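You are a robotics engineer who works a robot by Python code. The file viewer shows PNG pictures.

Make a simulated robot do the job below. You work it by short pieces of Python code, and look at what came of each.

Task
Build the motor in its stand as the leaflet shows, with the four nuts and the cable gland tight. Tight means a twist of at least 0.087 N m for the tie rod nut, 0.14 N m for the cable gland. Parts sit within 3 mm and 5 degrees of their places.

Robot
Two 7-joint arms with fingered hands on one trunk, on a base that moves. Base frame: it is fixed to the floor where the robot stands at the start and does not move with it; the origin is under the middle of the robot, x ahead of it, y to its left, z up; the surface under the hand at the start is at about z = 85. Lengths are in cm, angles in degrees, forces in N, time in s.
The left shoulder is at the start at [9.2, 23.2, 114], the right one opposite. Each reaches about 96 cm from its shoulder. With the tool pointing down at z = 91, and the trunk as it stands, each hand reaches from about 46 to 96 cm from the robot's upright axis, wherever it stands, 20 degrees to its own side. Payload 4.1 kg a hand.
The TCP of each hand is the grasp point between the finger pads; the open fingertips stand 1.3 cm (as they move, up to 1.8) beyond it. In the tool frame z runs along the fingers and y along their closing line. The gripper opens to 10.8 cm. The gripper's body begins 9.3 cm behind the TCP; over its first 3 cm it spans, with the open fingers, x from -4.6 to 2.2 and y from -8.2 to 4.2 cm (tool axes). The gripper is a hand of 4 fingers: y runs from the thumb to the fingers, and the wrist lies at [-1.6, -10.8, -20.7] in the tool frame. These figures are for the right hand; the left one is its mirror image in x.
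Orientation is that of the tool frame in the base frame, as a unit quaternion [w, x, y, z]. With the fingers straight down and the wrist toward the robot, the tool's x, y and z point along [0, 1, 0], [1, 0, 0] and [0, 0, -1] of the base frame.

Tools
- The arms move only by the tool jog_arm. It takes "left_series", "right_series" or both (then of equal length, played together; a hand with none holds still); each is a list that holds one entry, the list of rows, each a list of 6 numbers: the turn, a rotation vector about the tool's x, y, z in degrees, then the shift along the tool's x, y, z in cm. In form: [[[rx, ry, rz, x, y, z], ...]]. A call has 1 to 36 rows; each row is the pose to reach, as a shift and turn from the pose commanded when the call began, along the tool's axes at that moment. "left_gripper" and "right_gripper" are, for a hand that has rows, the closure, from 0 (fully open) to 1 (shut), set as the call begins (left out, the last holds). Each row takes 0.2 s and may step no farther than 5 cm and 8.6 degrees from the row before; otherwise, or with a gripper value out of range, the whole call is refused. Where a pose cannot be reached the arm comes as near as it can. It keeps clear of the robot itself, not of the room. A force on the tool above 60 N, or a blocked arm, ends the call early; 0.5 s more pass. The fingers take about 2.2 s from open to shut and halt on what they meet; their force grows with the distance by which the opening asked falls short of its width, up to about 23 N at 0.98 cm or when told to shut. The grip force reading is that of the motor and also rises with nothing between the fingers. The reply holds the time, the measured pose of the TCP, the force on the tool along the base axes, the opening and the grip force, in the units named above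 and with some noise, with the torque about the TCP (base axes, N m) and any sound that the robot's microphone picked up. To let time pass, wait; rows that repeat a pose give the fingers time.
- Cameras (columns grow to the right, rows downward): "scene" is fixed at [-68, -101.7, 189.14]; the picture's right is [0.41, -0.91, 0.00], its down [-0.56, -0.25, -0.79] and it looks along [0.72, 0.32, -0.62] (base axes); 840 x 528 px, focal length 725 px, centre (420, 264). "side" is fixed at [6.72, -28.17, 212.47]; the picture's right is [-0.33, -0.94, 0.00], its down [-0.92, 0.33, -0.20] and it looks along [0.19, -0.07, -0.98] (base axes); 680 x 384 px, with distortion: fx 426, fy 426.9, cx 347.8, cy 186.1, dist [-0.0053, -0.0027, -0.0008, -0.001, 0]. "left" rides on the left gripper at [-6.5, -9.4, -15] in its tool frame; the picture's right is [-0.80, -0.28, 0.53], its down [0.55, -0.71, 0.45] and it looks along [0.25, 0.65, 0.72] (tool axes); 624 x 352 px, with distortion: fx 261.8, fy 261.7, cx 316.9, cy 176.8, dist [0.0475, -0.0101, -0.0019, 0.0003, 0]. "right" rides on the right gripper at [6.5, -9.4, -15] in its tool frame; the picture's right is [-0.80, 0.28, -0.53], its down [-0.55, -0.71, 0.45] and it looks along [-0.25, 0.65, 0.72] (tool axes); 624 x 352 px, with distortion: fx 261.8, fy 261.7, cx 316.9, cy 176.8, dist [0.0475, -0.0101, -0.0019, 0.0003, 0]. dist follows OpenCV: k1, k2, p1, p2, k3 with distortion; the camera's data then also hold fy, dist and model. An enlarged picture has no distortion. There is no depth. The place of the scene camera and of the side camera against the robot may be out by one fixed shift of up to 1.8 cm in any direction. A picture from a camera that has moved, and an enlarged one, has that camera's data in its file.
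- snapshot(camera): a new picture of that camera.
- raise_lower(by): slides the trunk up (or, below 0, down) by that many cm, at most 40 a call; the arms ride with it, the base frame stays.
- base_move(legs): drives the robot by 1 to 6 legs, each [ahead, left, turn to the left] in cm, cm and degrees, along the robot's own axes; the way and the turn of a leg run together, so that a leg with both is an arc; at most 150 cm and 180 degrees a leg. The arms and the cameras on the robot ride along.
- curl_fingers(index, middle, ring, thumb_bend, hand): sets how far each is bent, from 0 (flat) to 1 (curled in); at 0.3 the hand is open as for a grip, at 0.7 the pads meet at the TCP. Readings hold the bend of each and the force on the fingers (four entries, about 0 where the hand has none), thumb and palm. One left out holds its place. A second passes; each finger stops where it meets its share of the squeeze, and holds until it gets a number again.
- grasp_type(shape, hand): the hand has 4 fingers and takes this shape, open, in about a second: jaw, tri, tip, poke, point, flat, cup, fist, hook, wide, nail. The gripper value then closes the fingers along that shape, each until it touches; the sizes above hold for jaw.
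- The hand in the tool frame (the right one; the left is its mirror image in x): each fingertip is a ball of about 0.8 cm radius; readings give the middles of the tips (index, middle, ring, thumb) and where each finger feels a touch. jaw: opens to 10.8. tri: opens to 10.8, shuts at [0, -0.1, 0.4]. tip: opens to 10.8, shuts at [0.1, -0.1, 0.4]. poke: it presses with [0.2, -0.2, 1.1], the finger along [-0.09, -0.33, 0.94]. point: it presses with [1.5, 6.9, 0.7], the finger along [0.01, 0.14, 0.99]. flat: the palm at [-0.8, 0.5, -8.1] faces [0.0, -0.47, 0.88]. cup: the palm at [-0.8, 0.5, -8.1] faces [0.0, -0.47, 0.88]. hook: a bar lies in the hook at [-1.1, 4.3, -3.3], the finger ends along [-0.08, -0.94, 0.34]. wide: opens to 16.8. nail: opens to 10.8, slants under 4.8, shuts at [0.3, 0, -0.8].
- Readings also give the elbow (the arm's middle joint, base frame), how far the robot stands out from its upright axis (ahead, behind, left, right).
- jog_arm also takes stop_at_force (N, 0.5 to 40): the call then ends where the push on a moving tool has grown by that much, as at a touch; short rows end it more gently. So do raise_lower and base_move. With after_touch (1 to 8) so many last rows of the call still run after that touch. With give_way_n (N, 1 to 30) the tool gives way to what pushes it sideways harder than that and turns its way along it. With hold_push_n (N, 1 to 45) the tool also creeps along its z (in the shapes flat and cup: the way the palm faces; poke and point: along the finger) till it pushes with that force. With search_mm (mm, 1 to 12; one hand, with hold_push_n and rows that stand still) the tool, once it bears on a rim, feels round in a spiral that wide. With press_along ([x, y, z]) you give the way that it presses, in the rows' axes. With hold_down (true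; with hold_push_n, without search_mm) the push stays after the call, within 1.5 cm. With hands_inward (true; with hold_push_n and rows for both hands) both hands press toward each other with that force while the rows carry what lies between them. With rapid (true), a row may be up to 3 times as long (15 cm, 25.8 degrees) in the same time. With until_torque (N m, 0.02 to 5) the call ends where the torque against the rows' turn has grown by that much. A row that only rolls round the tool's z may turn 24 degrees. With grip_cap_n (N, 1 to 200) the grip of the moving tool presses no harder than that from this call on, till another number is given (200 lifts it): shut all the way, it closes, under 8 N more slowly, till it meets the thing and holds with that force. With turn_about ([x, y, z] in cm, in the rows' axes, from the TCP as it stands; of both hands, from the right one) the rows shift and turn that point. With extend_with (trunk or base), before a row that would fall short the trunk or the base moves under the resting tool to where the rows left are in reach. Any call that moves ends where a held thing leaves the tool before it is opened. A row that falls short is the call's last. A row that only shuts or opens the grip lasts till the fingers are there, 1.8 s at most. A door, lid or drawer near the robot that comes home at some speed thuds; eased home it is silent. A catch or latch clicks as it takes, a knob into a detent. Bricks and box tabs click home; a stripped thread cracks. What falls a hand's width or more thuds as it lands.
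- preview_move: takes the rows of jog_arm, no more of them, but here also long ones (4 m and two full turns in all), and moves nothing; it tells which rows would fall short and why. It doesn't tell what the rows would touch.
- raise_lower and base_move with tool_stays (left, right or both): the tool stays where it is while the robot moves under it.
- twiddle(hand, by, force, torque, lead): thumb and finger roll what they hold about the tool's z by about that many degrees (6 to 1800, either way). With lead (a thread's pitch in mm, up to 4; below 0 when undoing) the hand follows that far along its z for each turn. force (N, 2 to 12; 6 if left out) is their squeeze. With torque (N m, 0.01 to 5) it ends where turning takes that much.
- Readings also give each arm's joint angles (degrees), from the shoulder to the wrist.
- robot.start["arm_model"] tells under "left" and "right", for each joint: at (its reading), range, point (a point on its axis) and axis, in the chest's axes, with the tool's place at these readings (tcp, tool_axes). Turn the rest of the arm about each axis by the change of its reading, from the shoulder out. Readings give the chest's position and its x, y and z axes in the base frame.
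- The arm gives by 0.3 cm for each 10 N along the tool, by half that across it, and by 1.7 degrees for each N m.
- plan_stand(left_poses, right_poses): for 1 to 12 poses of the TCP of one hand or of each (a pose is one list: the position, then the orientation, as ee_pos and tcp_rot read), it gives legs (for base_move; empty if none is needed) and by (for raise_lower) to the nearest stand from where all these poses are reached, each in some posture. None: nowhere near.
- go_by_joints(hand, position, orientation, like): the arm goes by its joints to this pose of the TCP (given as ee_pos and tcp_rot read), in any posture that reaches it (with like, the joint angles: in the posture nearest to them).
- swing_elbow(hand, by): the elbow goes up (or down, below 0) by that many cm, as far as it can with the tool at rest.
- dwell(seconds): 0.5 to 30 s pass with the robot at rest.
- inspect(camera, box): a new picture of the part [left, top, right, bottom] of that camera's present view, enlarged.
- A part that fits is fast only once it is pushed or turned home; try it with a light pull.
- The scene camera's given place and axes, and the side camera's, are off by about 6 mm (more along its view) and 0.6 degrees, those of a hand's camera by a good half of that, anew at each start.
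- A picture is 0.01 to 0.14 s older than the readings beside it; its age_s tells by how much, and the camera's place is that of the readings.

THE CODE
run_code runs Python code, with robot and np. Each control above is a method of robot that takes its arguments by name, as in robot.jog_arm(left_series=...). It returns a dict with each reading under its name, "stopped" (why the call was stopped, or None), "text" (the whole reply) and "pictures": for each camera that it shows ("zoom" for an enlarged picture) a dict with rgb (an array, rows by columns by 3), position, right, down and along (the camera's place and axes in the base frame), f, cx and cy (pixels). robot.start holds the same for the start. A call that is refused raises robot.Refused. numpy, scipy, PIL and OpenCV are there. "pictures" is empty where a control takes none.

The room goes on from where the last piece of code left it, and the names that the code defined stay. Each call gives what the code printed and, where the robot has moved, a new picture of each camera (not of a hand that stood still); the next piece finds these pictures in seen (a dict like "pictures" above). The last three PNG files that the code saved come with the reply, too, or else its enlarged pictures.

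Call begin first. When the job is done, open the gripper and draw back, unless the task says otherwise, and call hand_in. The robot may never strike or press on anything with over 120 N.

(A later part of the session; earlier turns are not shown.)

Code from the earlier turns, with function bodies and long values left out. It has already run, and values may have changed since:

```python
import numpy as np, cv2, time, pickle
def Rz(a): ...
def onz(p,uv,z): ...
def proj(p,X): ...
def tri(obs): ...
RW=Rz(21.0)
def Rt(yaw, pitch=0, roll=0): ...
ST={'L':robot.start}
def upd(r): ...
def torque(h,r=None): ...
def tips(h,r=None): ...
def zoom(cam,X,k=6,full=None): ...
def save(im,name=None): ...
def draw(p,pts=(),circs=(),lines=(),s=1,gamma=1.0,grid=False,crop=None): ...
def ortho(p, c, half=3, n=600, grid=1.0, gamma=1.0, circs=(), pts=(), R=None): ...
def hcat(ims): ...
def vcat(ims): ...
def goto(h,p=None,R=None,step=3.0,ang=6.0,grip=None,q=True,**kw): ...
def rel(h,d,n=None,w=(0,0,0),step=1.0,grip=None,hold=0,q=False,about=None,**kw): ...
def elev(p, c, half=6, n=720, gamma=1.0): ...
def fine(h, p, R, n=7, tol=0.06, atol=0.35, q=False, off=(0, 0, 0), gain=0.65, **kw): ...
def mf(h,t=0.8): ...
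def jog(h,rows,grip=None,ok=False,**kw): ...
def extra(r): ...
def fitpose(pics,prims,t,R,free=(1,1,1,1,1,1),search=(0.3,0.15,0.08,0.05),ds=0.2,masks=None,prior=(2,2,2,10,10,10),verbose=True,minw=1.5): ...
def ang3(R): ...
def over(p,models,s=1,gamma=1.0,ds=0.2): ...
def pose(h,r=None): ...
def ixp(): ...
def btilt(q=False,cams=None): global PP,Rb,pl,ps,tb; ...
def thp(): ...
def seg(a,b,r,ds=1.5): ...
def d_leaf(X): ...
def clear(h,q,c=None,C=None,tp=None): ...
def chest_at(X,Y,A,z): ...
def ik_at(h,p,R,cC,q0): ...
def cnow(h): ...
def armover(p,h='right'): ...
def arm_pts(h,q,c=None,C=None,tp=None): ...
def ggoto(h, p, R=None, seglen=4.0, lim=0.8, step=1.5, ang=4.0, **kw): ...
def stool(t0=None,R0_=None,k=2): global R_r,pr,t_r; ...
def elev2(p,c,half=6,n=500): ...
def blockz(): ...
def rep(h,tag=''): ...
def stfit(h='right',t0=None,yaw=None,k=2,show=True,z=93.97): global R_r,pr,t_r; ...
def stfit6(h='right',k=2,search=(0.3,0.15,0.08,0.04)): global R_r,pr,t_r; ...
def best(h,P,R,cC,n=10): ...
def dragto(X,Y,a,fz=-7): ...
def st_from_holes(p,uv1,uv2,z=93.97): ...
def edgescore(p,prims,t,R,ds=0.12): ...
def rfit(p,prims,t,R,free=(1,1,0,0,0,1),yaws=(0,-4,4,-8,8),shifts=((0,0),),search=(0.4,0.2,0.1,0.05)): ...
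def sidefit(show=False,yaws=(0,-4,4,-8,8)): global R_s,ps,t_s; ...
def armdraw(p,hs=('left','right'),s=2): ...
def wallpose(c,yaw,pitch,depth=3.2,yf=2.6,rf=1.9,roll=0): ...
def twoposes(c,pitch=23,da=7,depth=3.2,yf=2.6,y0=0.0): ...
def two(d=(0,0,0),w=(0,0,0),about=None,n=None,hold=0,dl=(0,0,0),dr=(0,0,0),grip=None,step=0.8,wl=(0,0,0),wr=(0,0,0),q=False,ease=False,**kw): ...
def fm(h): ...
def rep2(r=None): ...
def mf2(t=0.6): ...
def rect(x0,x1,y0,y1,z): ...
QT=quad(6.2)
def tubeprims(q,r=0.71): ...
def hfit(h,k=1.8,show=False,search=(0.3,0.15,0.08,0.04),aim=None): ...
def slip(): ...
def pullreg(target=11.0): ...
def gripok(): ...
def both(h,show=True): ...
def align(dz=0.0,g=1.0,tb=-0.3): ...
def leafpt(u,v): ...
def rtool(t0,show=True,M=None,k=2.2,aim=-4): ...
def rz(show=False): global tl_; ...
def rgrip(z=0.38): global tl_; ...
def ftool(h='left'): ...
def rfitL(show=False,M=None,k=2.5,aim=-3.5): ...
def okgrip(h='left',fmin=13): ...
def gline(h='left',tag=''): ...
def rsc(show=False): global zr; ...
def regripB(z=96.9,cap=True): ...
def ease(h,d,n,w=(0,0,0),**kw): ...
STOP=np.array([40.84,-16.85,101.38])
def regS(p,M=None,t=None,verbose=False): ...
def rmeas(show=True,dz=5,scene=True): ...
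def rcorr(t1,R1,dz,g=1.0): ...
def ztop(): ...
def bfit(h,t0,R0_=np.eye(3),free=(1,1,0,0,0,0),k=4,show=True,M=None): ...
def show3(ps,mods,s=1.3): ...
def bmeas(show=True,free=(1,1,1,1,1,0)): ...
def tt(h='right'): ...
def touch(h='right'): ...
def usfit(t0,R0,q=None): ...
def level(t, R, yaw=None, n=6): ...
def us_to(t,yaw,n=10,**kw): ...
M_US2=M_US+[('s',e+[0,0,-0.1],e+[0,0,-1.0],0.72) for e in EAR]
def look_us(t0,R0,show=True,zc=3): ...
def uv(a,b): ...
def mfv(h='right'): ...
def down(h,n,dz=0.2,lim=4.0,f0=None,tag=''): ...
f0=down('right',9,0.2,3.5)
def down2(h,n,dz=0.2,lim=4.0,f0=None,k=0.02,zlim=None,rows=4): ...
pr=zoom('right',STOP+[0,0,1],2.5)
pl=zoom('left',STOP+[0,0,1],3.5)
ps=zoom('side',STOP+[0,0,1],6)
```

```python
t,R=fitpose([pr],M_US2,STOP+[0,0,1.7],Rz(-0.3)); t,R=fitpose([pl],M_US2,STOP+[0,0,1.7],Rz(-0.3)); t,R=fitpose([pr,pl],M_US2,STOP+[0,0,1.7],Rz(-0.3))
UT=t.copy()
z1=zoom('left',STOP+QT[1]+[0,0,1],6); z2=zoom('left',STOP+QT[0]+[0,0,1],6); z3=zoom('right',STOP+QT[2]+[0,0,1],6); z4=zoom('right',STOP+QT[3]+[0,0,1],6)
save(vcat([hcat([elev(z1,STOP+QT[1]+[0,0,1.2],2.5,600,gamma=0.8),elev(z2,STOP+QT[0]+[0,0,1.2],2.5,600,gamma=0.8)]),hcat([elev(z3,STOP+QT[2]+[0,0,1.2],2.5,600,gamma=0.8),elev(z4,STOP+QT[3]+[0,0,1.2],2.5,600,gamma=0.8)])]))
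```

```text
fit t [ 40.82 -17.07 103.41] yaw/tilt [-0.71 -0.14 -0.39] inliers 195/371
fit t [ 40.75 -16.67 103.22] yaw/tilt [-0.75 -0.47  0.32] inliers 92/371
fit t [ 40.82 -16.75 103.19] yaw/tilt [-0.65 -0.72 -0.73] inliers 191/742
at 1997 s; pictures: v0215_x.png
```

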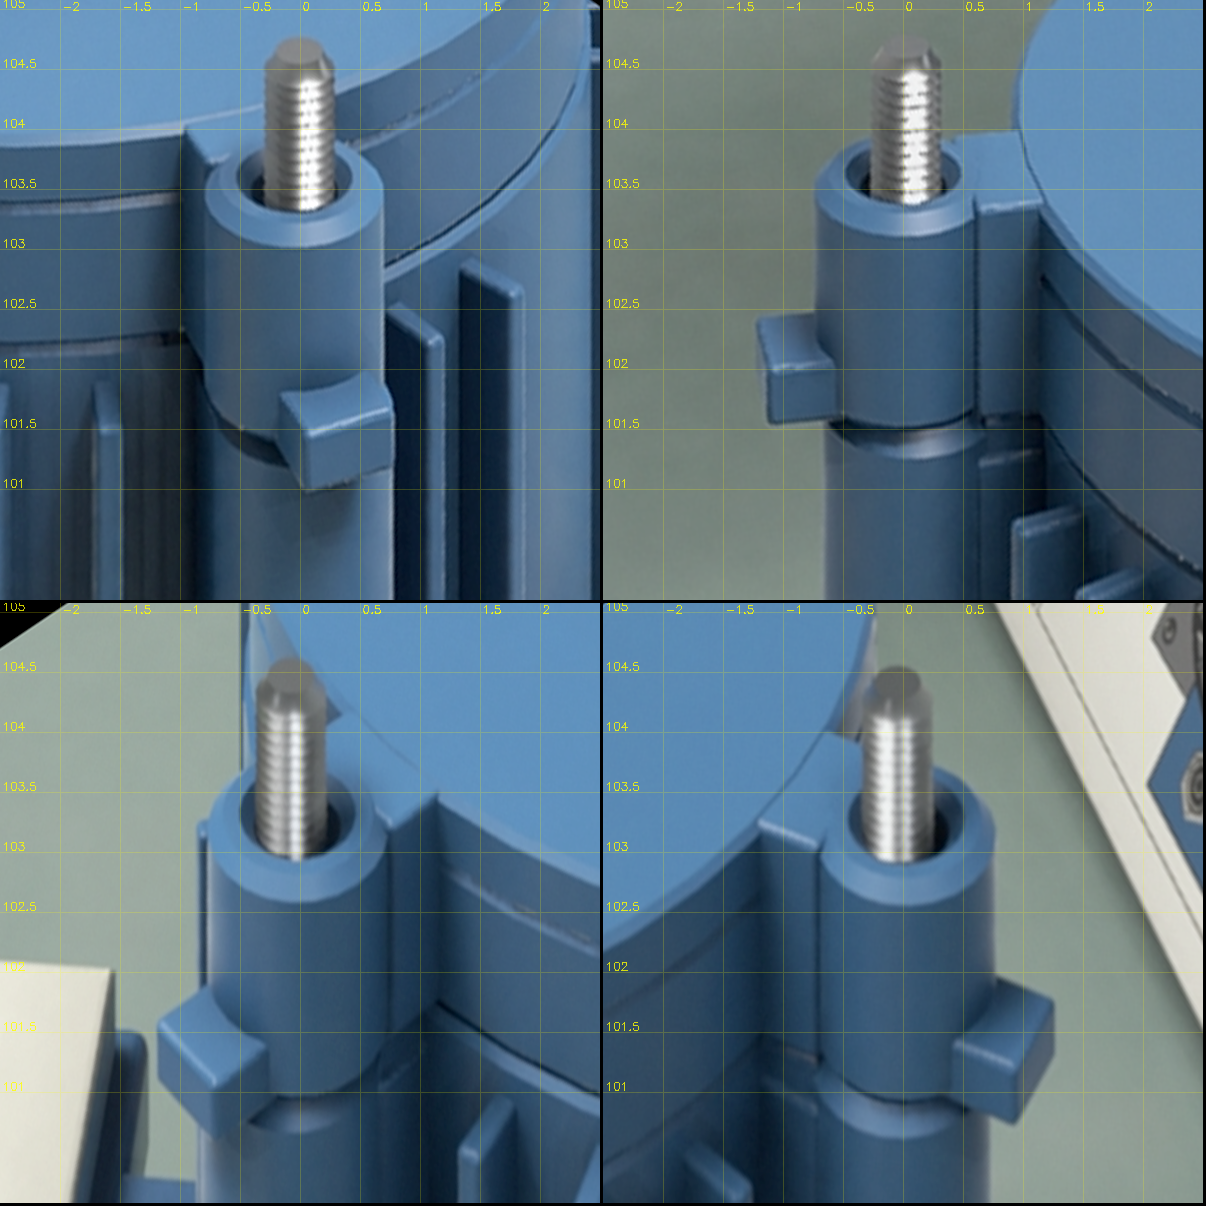

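```python
upd(robot.grasp_type(shape='nail',hand='right')); r=jog('right',[np.zeros(6)],grip=0.8,grip_cap_n=5); tt()
goto('right',np.array([40,-45,109.]),Rt(50,0),step=3)
goto('right',np.array([33,-54,97.]),Rt(30,0),step=3)
rep('right'); print(ST['L']['right_joint angles'],ST['L']['right_elbow'])
TC=np.array([30,-55,86.4])
p=zoom('right',TC,1.6); ps=zoom('side',TC,6); pc=zoom('scene',TC,5)
save(vcat([hcat([draw(p,s=1.5),ortho(p,TC,12,700)]),hcat([draw(ps),draw(pc)])]))
```

```text
nail 2.2 [[0.24, 1.83, -0.86], [-0.89, -0.36, -5.14], [-2.65, -0.81, -5.87], [0.01, -1.97, -0.88]] [0.71, 0.93, 0.95, 0.3]
 R [ 32.94 -54.01  96.99] [30.1 -0.2  0.1] F [ 0.6 -0.1 -0.2] T [0.03 0.01 0.  ] ff [0.1, 0.0, 0.0, 0.0, 0.1, 0.1] w 2.28 t 2004.6 
[13.0, 69.9, -32.0, 99.0, 73.7, -39.0, -10.3] [-31.15, -57.35, 127.81]
at 2005 s; pictures: scene, right, side, v0216_x.png
```

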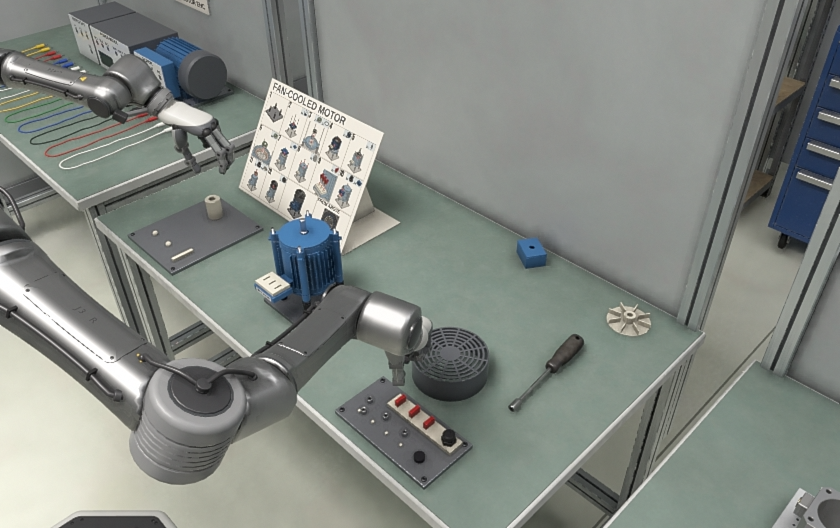

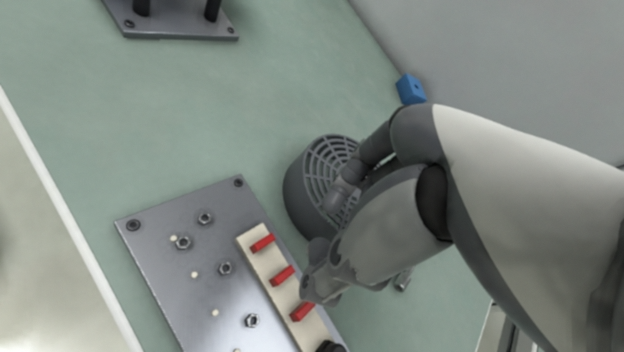

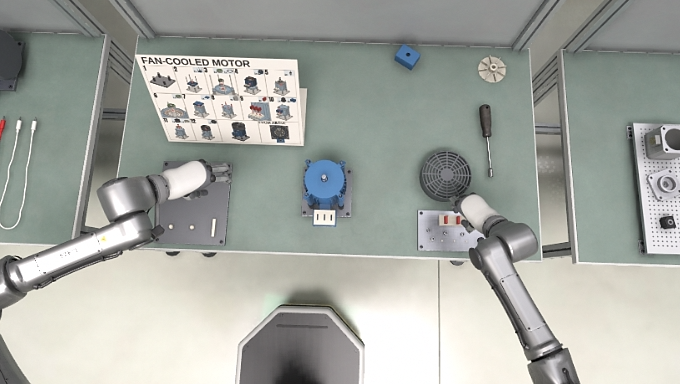

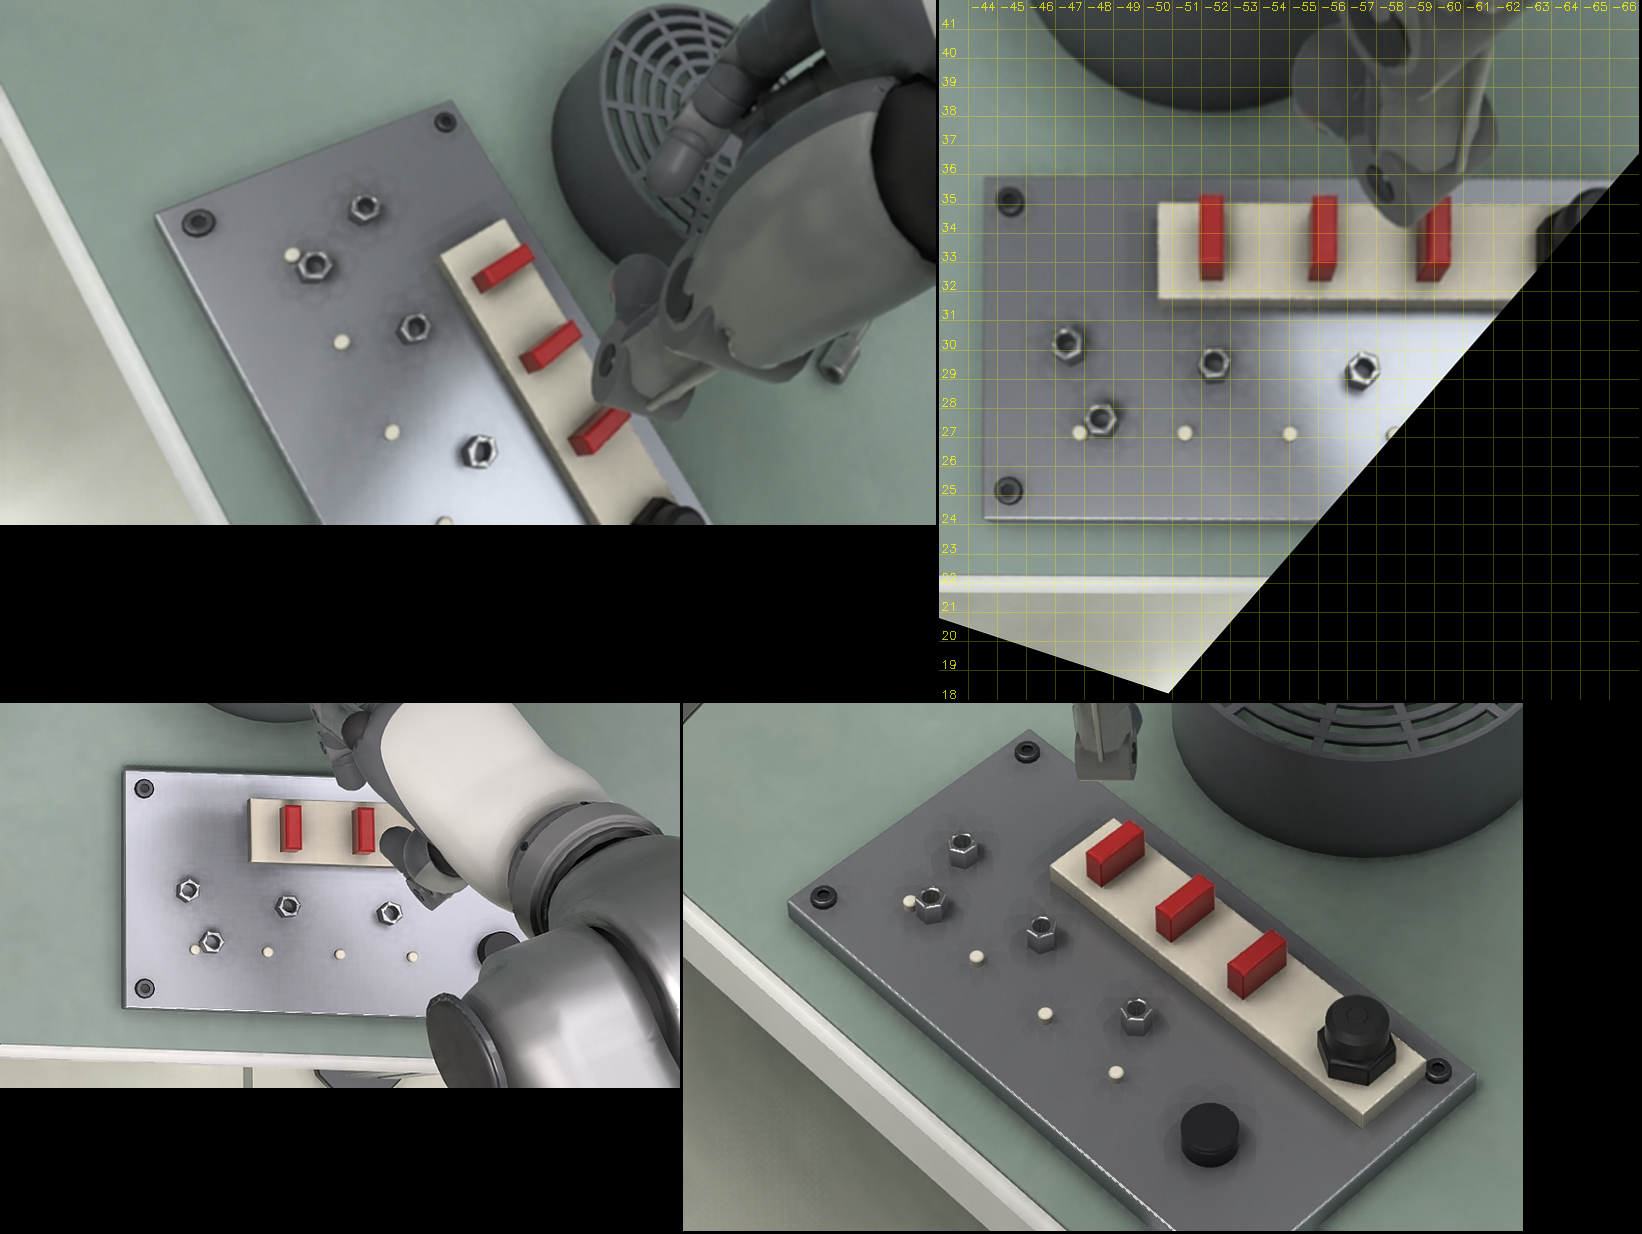

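```python
NUT=[np.array([30.05,-47.4,86.7]),np.array([27.55,-48.65,86.7]),np.array([29.3,-52.4,86.7]),np.array([29.15,-57.5,86.7])]
ZA=[zoom('right',n,6) for n in NUT]; ZS=[zoom('scene',n,6) for n in NUT[1:3]]
goto('right',np.array([28,-50,93.]),Rt(85,0),step=3)
ZB=[zoom('right',n,6) for n in NUT]
save(vcat([hcat([ortho(z,n,1.5,450,grid=0.5) for z,n in zip(ZA,NUT)]),hcat([ortho(z,n,1.5,450,grid=0.5) for z,n in zip(ZB,NUT)]),hcat([elev(ZS[0],NUT[1],1.5,450),elev(ZS[1],NUT[2],1.5,450),elev(ZB[0],NUT[0],1.5,450),elev(ZB[1],NUT[1],1.5,450)])]))
```

```text
at 2007 s; pictures: scene, right, side, v0217_x.png
```

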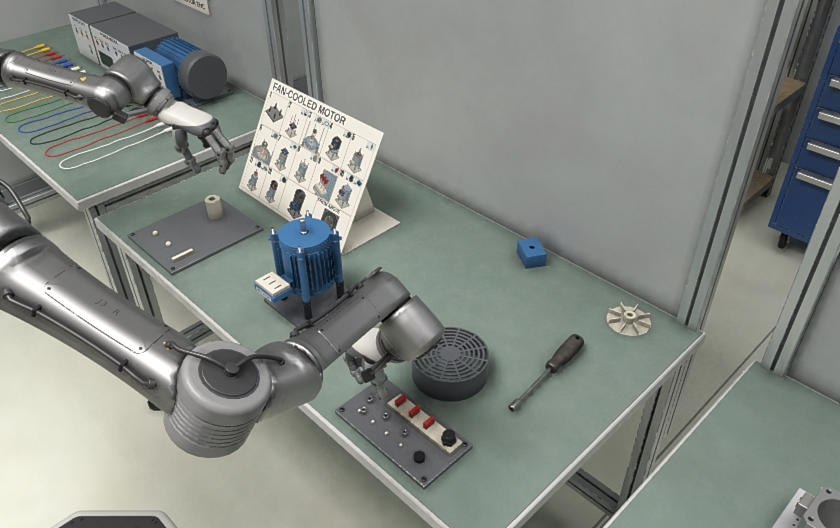

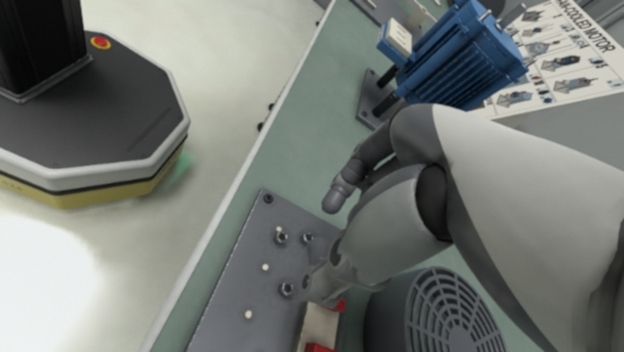

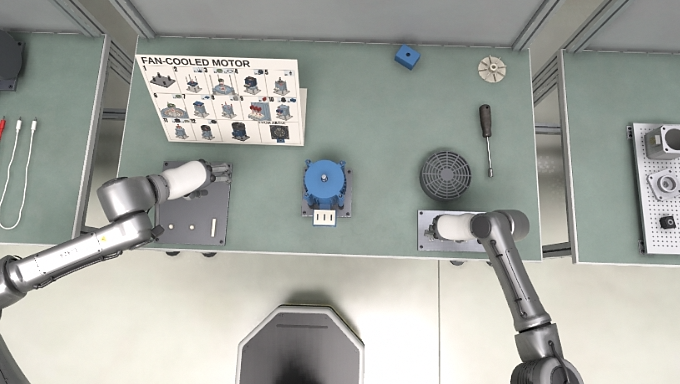

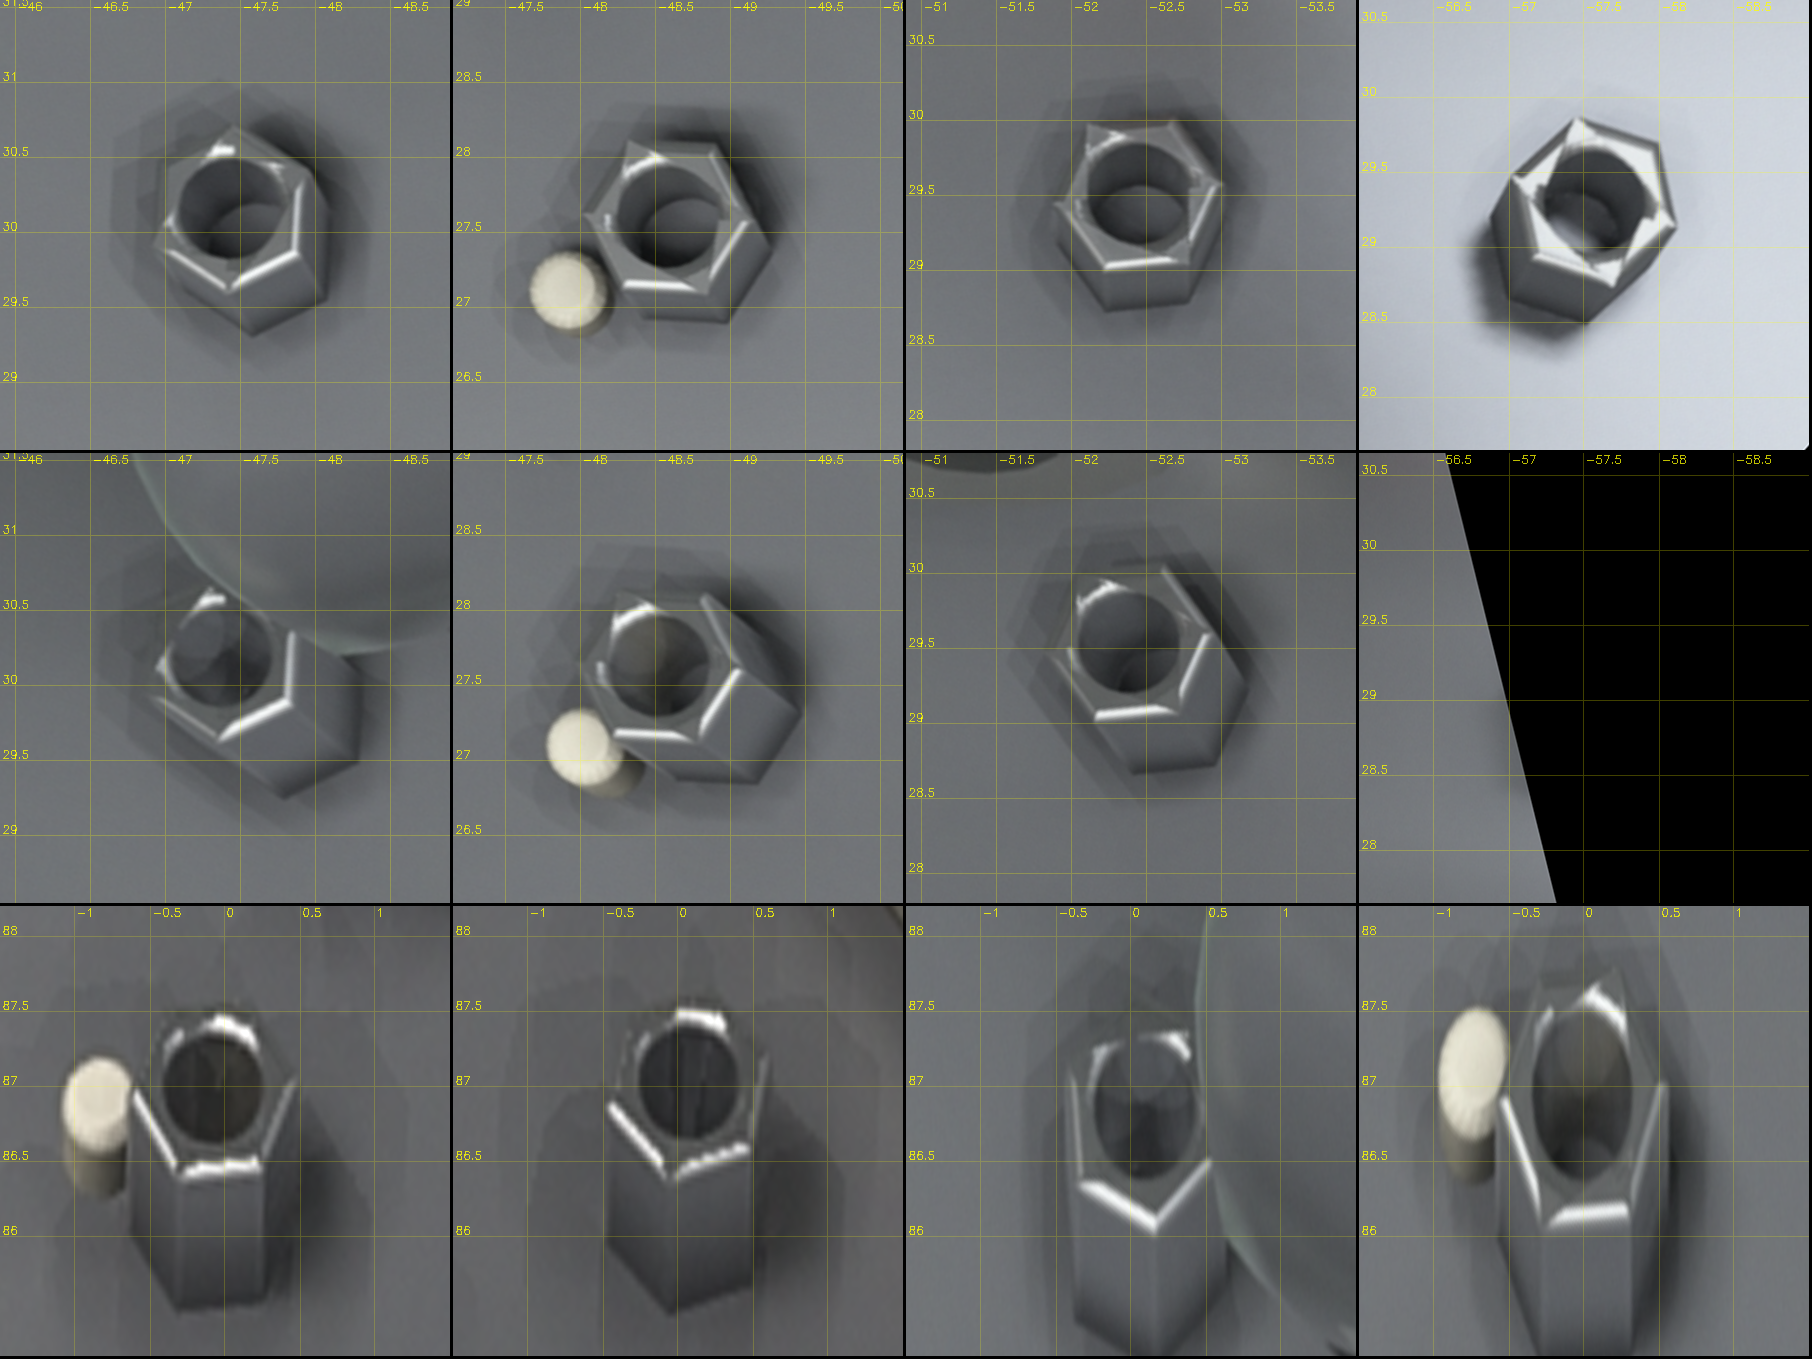

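```python
def hexm(af,h,rh=None,sides=True):
    rc=af/np.sqrt(3); V=[rc*np.array([np.cos(a),np.sin(a),0]) for a in np.radians(30+60*np.arange(7))]
    M=[('l',V[i],V[i+1]) for i in range(6)]
    if sides: M+=[('l',V[i]+[0,0,-h],V[i+1]+[0,0,-h]) for i in range(6)]+[('l',V[i],V[i]+[0,0,-h]) for i in range(6)]
    if rh: M+=[('c',np.zeros(3),rh)]
    return M
M_NUT=hexm(0.98,0.9,0.345); M_NUTt=hexm(0.98,0.9,0.345,False)
def on(z,X):  # pixel of a point seen on the ortho plane
    return proj(z,np.array(X,float))
obs={0:((30.15,-47.43),(30.2,-47.36)),1:((27.6,-48.59),(27.63,-48.52)),2:((29.52,-52.44),(29.54,-52.39))}
for k,(a,b) in obs.items():
    print(k,tri([(ZA[k],on(ZA[k],[*a,86.7])),(ZB[k],on(ZB[k],[*b,86.7]))]))
YN=[93,57,64,98.6]; NF=[]
ims=[]
for k,t0 in enumerate([(30.08,-47.47),(27.54,-48.62),(29.45,-52.44),(29.23,-57.52)]):
    ps=[ZA[k],ZB[k]] if k<3 else [ZA[k]]
    t,R=fitpose(ps,M_NUT,np.array([*t0,86.88]),Rz(YN[k]),free=(1,1,k<3,0,0,1),search=(0.1,0.06,0.04,0.03),ds=0.05)
    NF.append((t,ang3(R)[0])); ims.append(over(ZA[k],[(M_NUT,t,R)],ds=0.05)[75:275,212:412])
save(hcat([cv2.resize(i,None,fx=2,fy=2) for i in ims]))
```

```text
0 (array([ 30.078, -47.483,  86.94 ]), array([0.011, 0.011]))
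1 (array([ 27.546, -48.629,  86.935]), array([0.004, 0.004]))
2 (array([ 29.462, -52.442,  86.881]), array([0., 0.]))
fit t [ 30.1  -47.48  86.89] yaw/tilt [87.08  0.    0.  ] inliers 413/566
fit t [ 27.55 -48.63  86.94] yaw/tilt [57.54  0.    0.  ] inliers 455/566
fit t [ 29.44 -52.46  86.92] yaw/tilt [64.89  0.    0.  ] inliers 432/566
fit t [ 29.25 -57.53  86.88] yaw/tilt [100.14   0.     0.  ] inliers 219/283
at 2007 s; pictures: v0218_x.png
```

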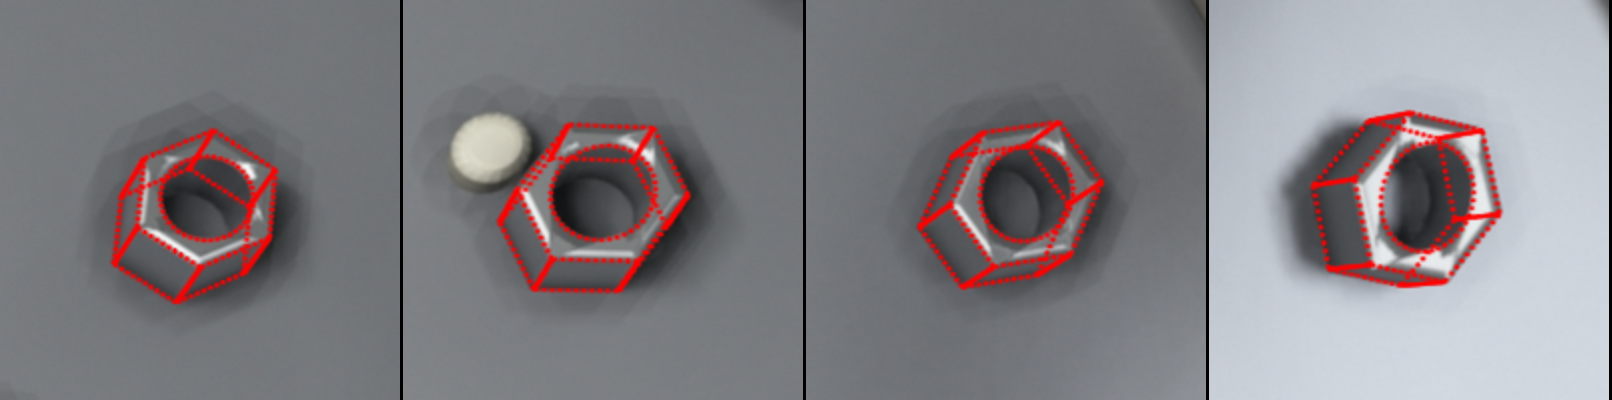

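```python
for g in (0.86,0.9,0.94,0.82):
    r=jog('right',[np.zeros(6)]*2,grip=g); tt()
def pinchmid(h='right'):
    T=np.array(ST['L'][h+'_fingertips']); return (T[0]+T[3])/2
t0,y0=NF[0]; Rg=Rt(y0)
off=np.array([0.2,0,0])
tg=np.array([t0[0],t0[1],88.2])-Rg@off
goto('right',tg+[0,0,1.5],Rg,step=1.5); goto('right',tg,Rg,step=0.7); fine('right',tg,Rg,q=True); rep('right')
p=zoom('right',t0,5)
t,R=fitpose([p],M_NUT,t0,Rz(y0),free=(1,1,0,0,0,1),search=(0.15,0.06,0.04,0.03),ds=0.05)
T=tips('right'); print(T)
save(hcat([over(p,[(M_NUT,t,R)],ds=0.05,s=1.5),draw(p,pts=[T[0],T[3]],s=1.5)]))
```

```text
nail 1.41 [[0.23, 1.44, -0.76], [-0.89, -0.36, -5.14], [-2.65, -0.81, -5.87], [0.12, -1.54, -0.79]] [0.72, 0.93, 0.95, 0.29]
nail 1.06 [[0.23, 1.44, -0.7], [-0.89, -0.36, -5.14], [-2.65, -0.81, -5.87], [0.21, -1.28, -0.98]] [0.72, 0.93, 0.95, 0.3]
nail 0.56 [[0.3, 1.07, -0.67], [-0.89, -0.36, -5.14], [-2.65, -0.81, -5.87], [0.13, -1.06, -0.85]] [0.73, 0.93, 0.95, 0.3]
nail 1.75 [[0.15, 1.74, -0.74], [-0.89, -0.36, -5.14], [-2.65, -0.81, -5.87], [0.07, -1.85, -0.94]] [0.71, 0.93, 0.95, 0.29]
 R [ 30.25 -47.5   88.22] [87.1 -0.   0.1] F [0.1 0.  0.5] T [-0.03 -0.01 -0.01] ff [0.0, 0.1, 0.0, 0.0, 0.0, 0.0] w 1.75 t 2014.4 
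fit t [ 30.04 -47.43  86.89] yaw/tilt [86.05  0.    0.  ] inliers 202/283
[[ 30.193 -45.758  88.96 ]
 [ 31.134 -47.906  93.358]
 [ 32.87  -48.445  94.085]
 [ 30.091 -49.347  89.161]]
at 2014 s; pictures: scene, right, side, v0219_x.png
```

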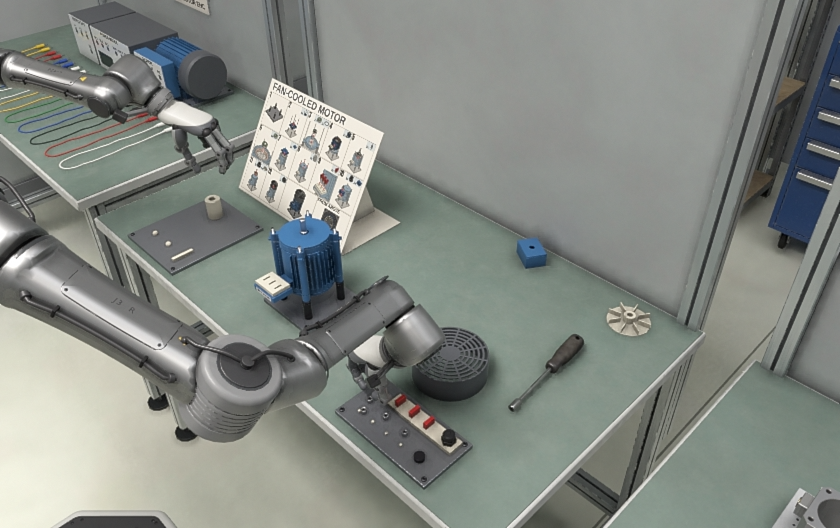

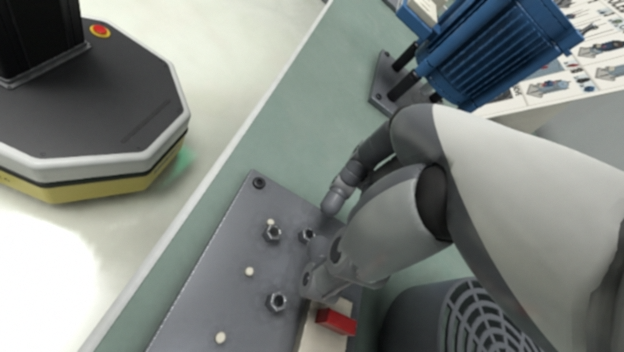

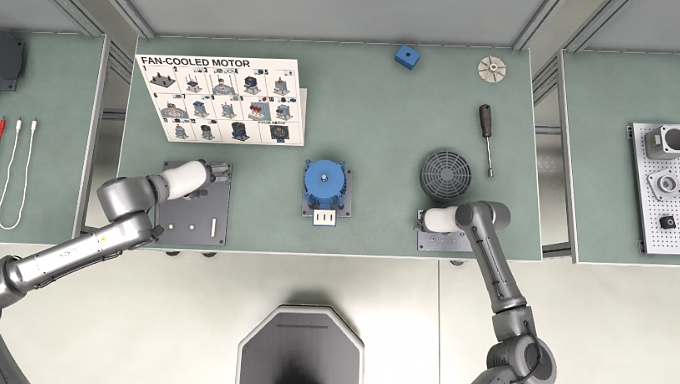

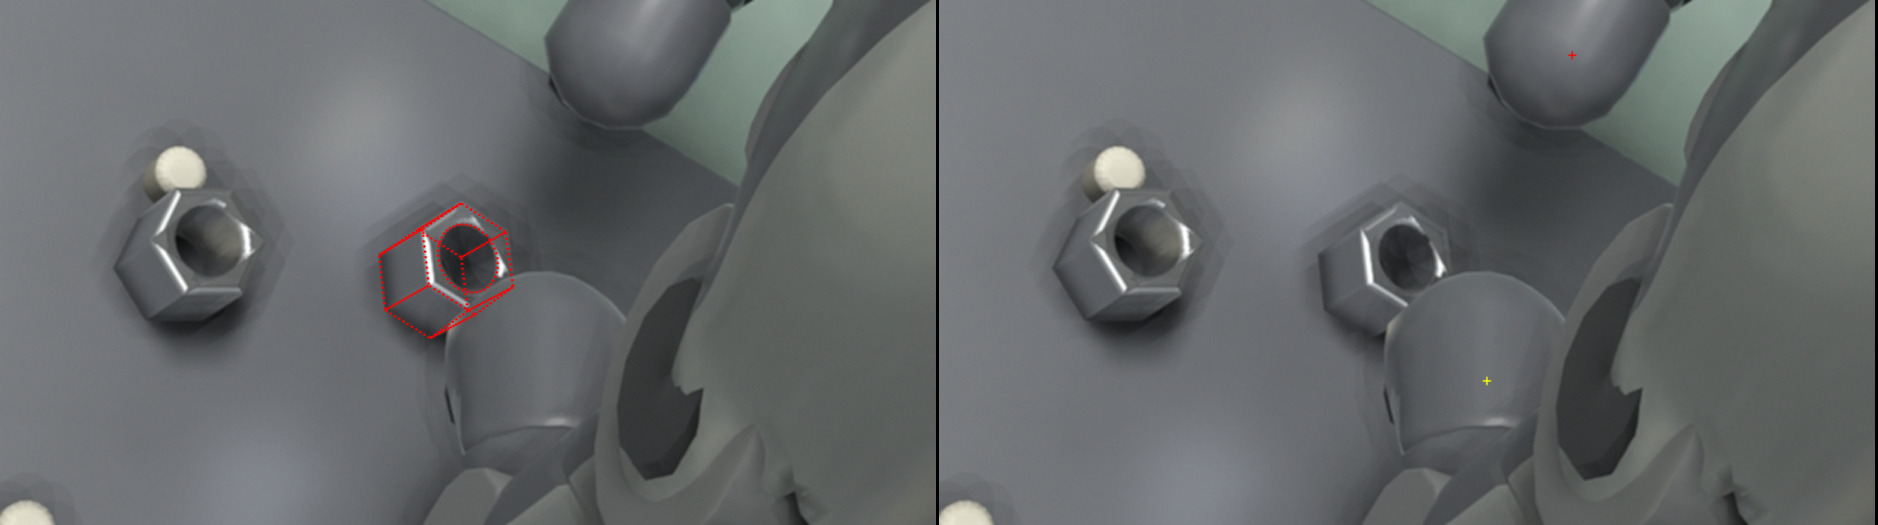

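```python
Z6=np.zeros(6)
r=jog('right',[Z6]*2,grip=0.80); 
r=rel('right',(0,0,-1.7),n=4,stop_at_force=3,ok=True)
r=jog('right',[Z6]*5,hold_push_n=3,ok=True); rep('right'); print(extra(r)); tt()
r=jog('right',[Z6]*6,grip=1.0,grip_cap_n=5,hold_push_n=3,ok=True); rep('right'); print(extra(r)); tt()
p0=zoom('right',t0,5)
r=rel('right',(0,0,1.6),n=2,hold=2,ok=True); tt(); print(r['right_finger forces'])
p1=zoom('right',t0+[0,0,1.5],5); pc=zoom('scene',t0+[0,0,1.5],6)
save(vcat([hcat([draw(p0,s=1.5),draw(p1,s=1.5)]),draw(pc)]))
```

```text
R p [ 30.39 -47.42  86.19] ypr [87.1 -0.   0.1] F [-0.2 -0.3 -0.2] T [0.   0.   0.01] w 1.93 g 0.0 stop: None
 R [ 30.4  -47.49  86.02] [87.1 -0.   0.1] F [0.2 0.3 1. ] T [0.07 0.01 0.02] ff [2.0, 0.0, 0.1, 0.1, 0.2, 0.0] w 2.04 t 2017.8 
right_touch: [[0.53, 1.5, 0.12], -, -, -]
nail 2.04 [[0.2, 1.75, -0.78], [-0.89, -0.36, -5.14], [-2.65, -0.81, -5.87], [0.03, -1.94, -0.89]] [0.71, 0.93, 0.95, 0.29]
 R [ 30.37 -47.48  86.06] [87.1 -0.   0.1] F [0.7 0.1 2.6] T [ 0.02 -0.   -0.01] ff [7.3, 0.0, 0.1, 0.0, 4.9, 0.0] w 0.56 t 2019.5 
right_touch: [[0.41, 0.66, -0.54], -, -, [0.26, -0.38, -0.83]]
nail 0.56 [[0.29, 1.07, -0.72], [-0.87, -0.33, -5.8], [-2.71, -0.71, -6.71], [0.23, -1.06, -0.88]] [0.73, 0.98, 0.99, 0.28]
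R p [ 30.37 -47.51  87.63] ypr [87.1 -0.1  0.1] F [ 0.4  0.3 -0.1] T [-0.02 -0.03  0.01] w 0.56 g 5.6 stop: None
    right_touch: [[0.32, 0.65, -0.83], -, -, [0.22, -0.38, -0.81]]
nail 0.56 [[0.29, 1.11, -0.67], [-0.9, -0.29, -6.05], [-2.68, -0.61, -6.88], [0.23, -1.06, -0.88]] [0.72, 0.99, 1.0, 0.29]
[5.0, 0.0, 0.0, 0.0, 4.8, 0.0]
at 2020 s; pictures: scene, right, side, v0220_x.png
```

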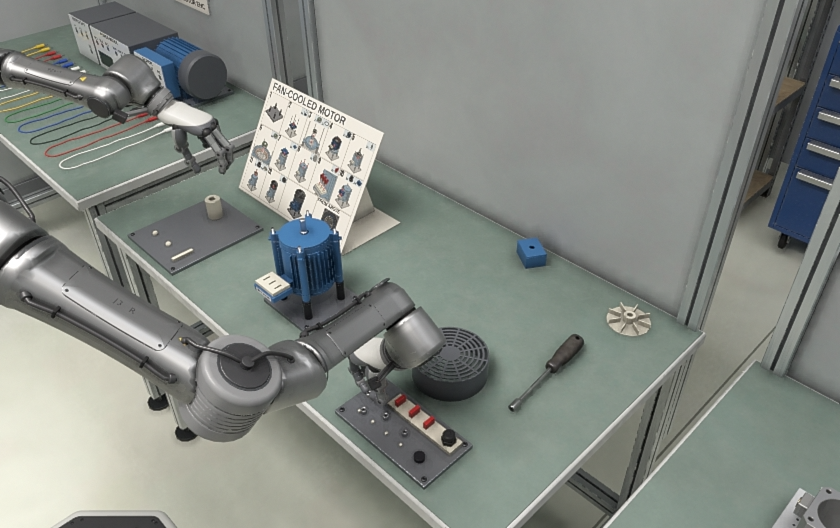

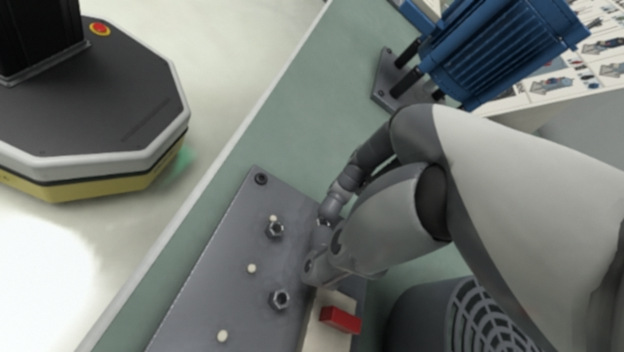

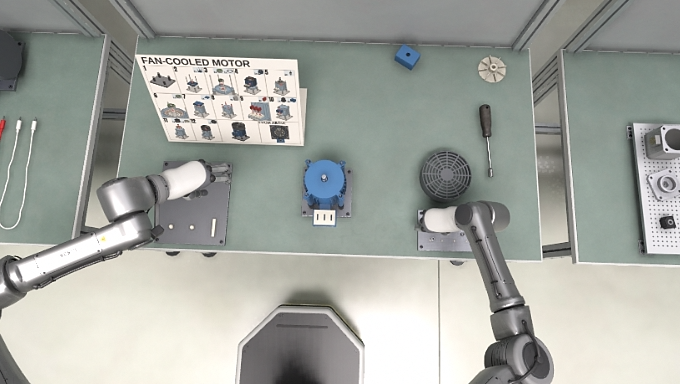

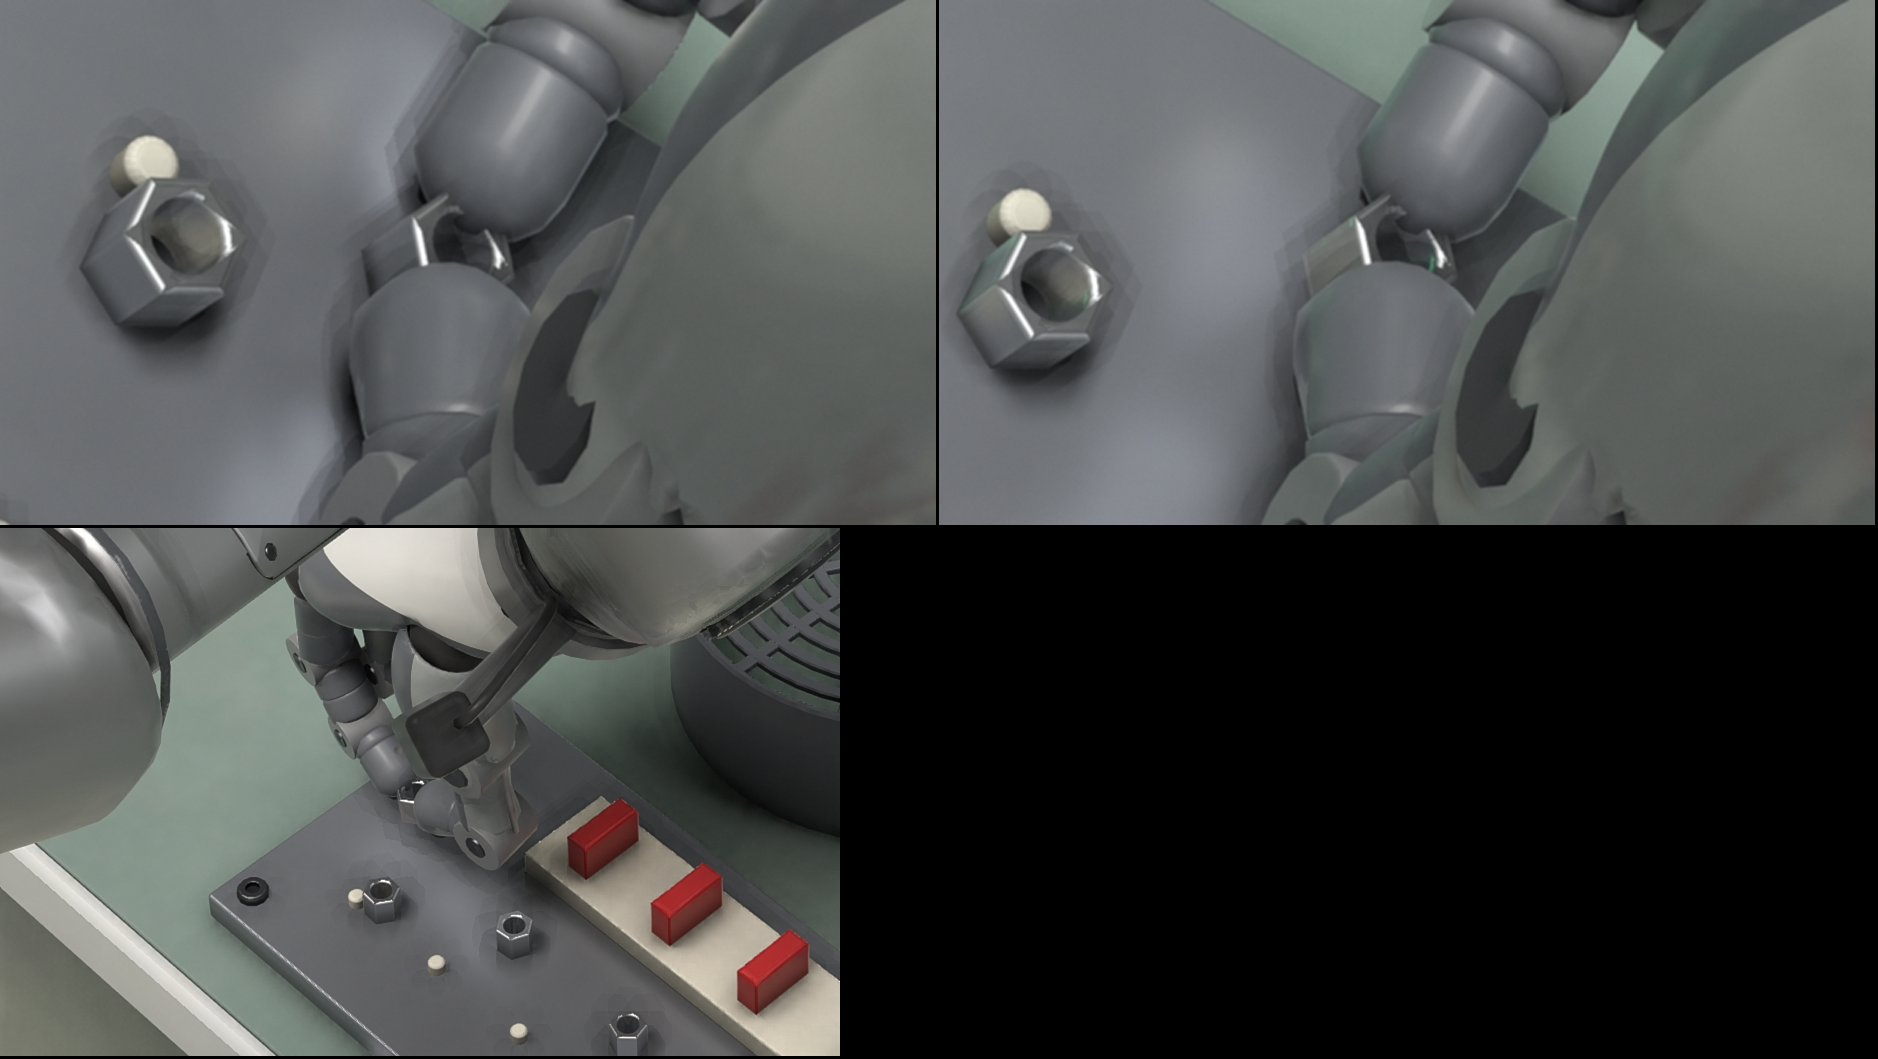

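```python
def nutfit(q,t0,R0,free=(1,1,1,1,1,1),M=None,h='right',verbose=True,prior=(0.3,0.3,0.3,5,5,5),masks=None):
    t,R=fitpose(q if isinstance(q,list) else [q],M or M_NUT,t0,R0,free=free,search=(0.12,0.06,0.04,0.03),ds=0.04,prior=prior,verbose=verbose)
    return t,R
def handpose_of(q):
    return q.get('tcp'),q.get('R')
print(p0.keys())
t,R=nutfit(p0,np.array([30.1,-47.38,86.9]),Rz(87),free=(1,1,0,0,0,1))
Pq=np.array([30.37,-47.48,86.06]); print(Rt(87.1).T@(t-Pq))
P,Rh=pose('right'); t1,R1=nutfit(p1,t+[0,0,1.57],R); print(Rh.T@(t1-P))
save(hcat([over(p0,[(M_NUT,t,R)],ds=0.04,s=2.5)[200:700,450:1050],over(p1,[(M_NUT,t1,R1)],ds=0.04,s=2.5)[200:700,450:1050]]))
```

```text
dict_keys(['position', 'right', 'down', 'along', 'f', 'cx', 'cy', 'age_s', 'rgb', 'cam', 'raw', 'pic', 'hand'])
fit t [ 30.1  -47.47  86.9 ] yaw/tilt [87.96  0.    0.  ] inliers 134/354
[ 0.268 -0.    -0.84 ]
fit t [ 29.98 -47.69  88.72] yaw/tilt [92.81  8.81 -2.45] inliers 136/354
[ 0.384 -0.198 -1.086]
at 2020 s; pictures: v0221_x.png
```

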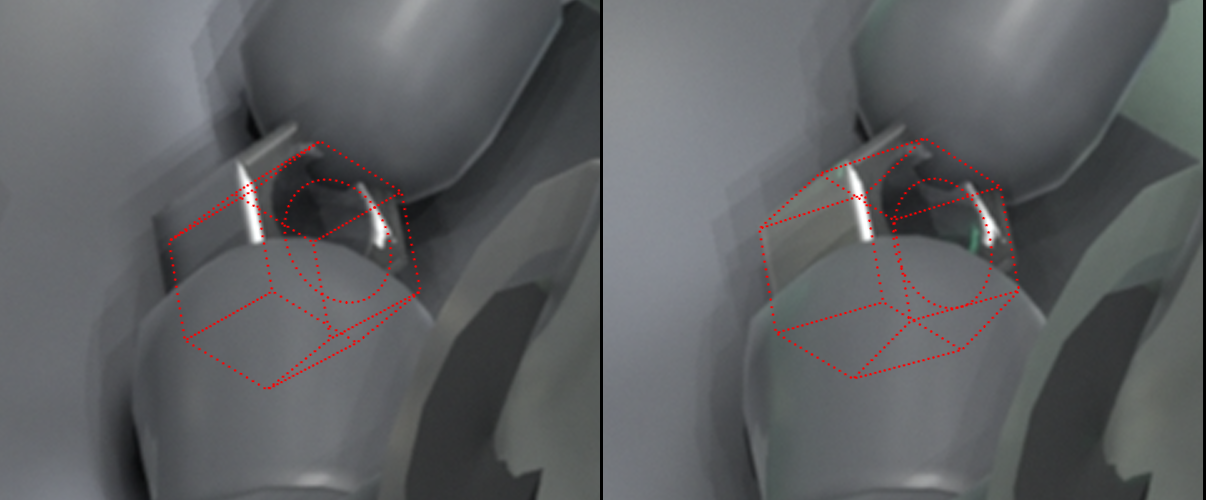

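```python
def uvc(a,b,s=2.5,o=(450,200)): return (np.array([a+o[0],b+o[1]])+0.5)/s-0.5
A_=onz(p0,uvc(240,163),86.9); B_=onz(p0,uvc(297,125),86.9); C_=onz(p0,uvc(153,215),86.0); D_=onz(p0,uvc(398,185),86.9)
Rq=Rt(87.1)
for X in (A_,B_,C_,D_): print(np.round(Rq.T@(X-Pq),2))
# visible-edge model in the nut frame whose x axis is the closing line (toward the index), y = tool x
rc=0.98/np.sqrt(3); V=[rc*np.array([np.cos(a),np.sin(a),0]) for a in np.radians(30+60*np.arange(7))]; H=np.array([0,0,-0.9])
M_NV=[('l',V[0],V[1]),('l',V[1],0.45*V[1]+0.55*V[2]),('l',V[1],V[1]+H),('l',V[1]+H,0.5*(V[1]+V[2])+H),('l',V[5],0.5*(V[5]+V[4]))]
arc=[0.345*np.array([np.cos(a),np.sin(a),0]) for a in np.radians(np.arange(20,121,20))]
M_NV+=[('l',arc[i],arc[i+1]) for i in range(len(arc)-1)]
t0_=A_-Rz(87)@V[1]; print(t0_)
t,R=nutfit(p0,t0_,Rz(87),free=(1,1,0,0,0,1),M=M_NV); print(Rq.T@(t-Pq))
t1,R1=nutfit(p1,P+Rh@(Rq.T@(t-Pq)),R,M=M_NV,prior=(0.05,0.05,0.05,5,5,3)); print(Rh.T@(t1-P))
save(hcat([over(p0,[(M_NUT,t,R),(M_NV,t,R)],ds=0.04,s=2.5)[200:700,450:1050],over(p1,[(M_NUT,t1,R1),(M_NV,t1,R1)],ds=0.04,s=2.5)[200:700,450:1050],draw(p1,s=2.5,gamma=0.7)[200:700,450:1050]]))
```

```text
[ 0.96  0.08 -0.84]
[ 0.72  0.49 -0.84]
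[0.98 0.08 0.06]
[ 0.02  0.52 -0.84]
[ 29.978 -47.38   86.9  ]
fit t [ 29.95 -47.37  86.9 ] yaw/tilt [86.08  0.    0.  ] inliers 63/72
[ 0.421  0.086 -0.84 ]
fit t [ 29.98 -47.4   88.47] yaw/tilt [86.77  5.99 13.84] inliers 59/72
[ 0.401  0.085 -0.842]
at 2020 s; pictures: v0222_x.png
```

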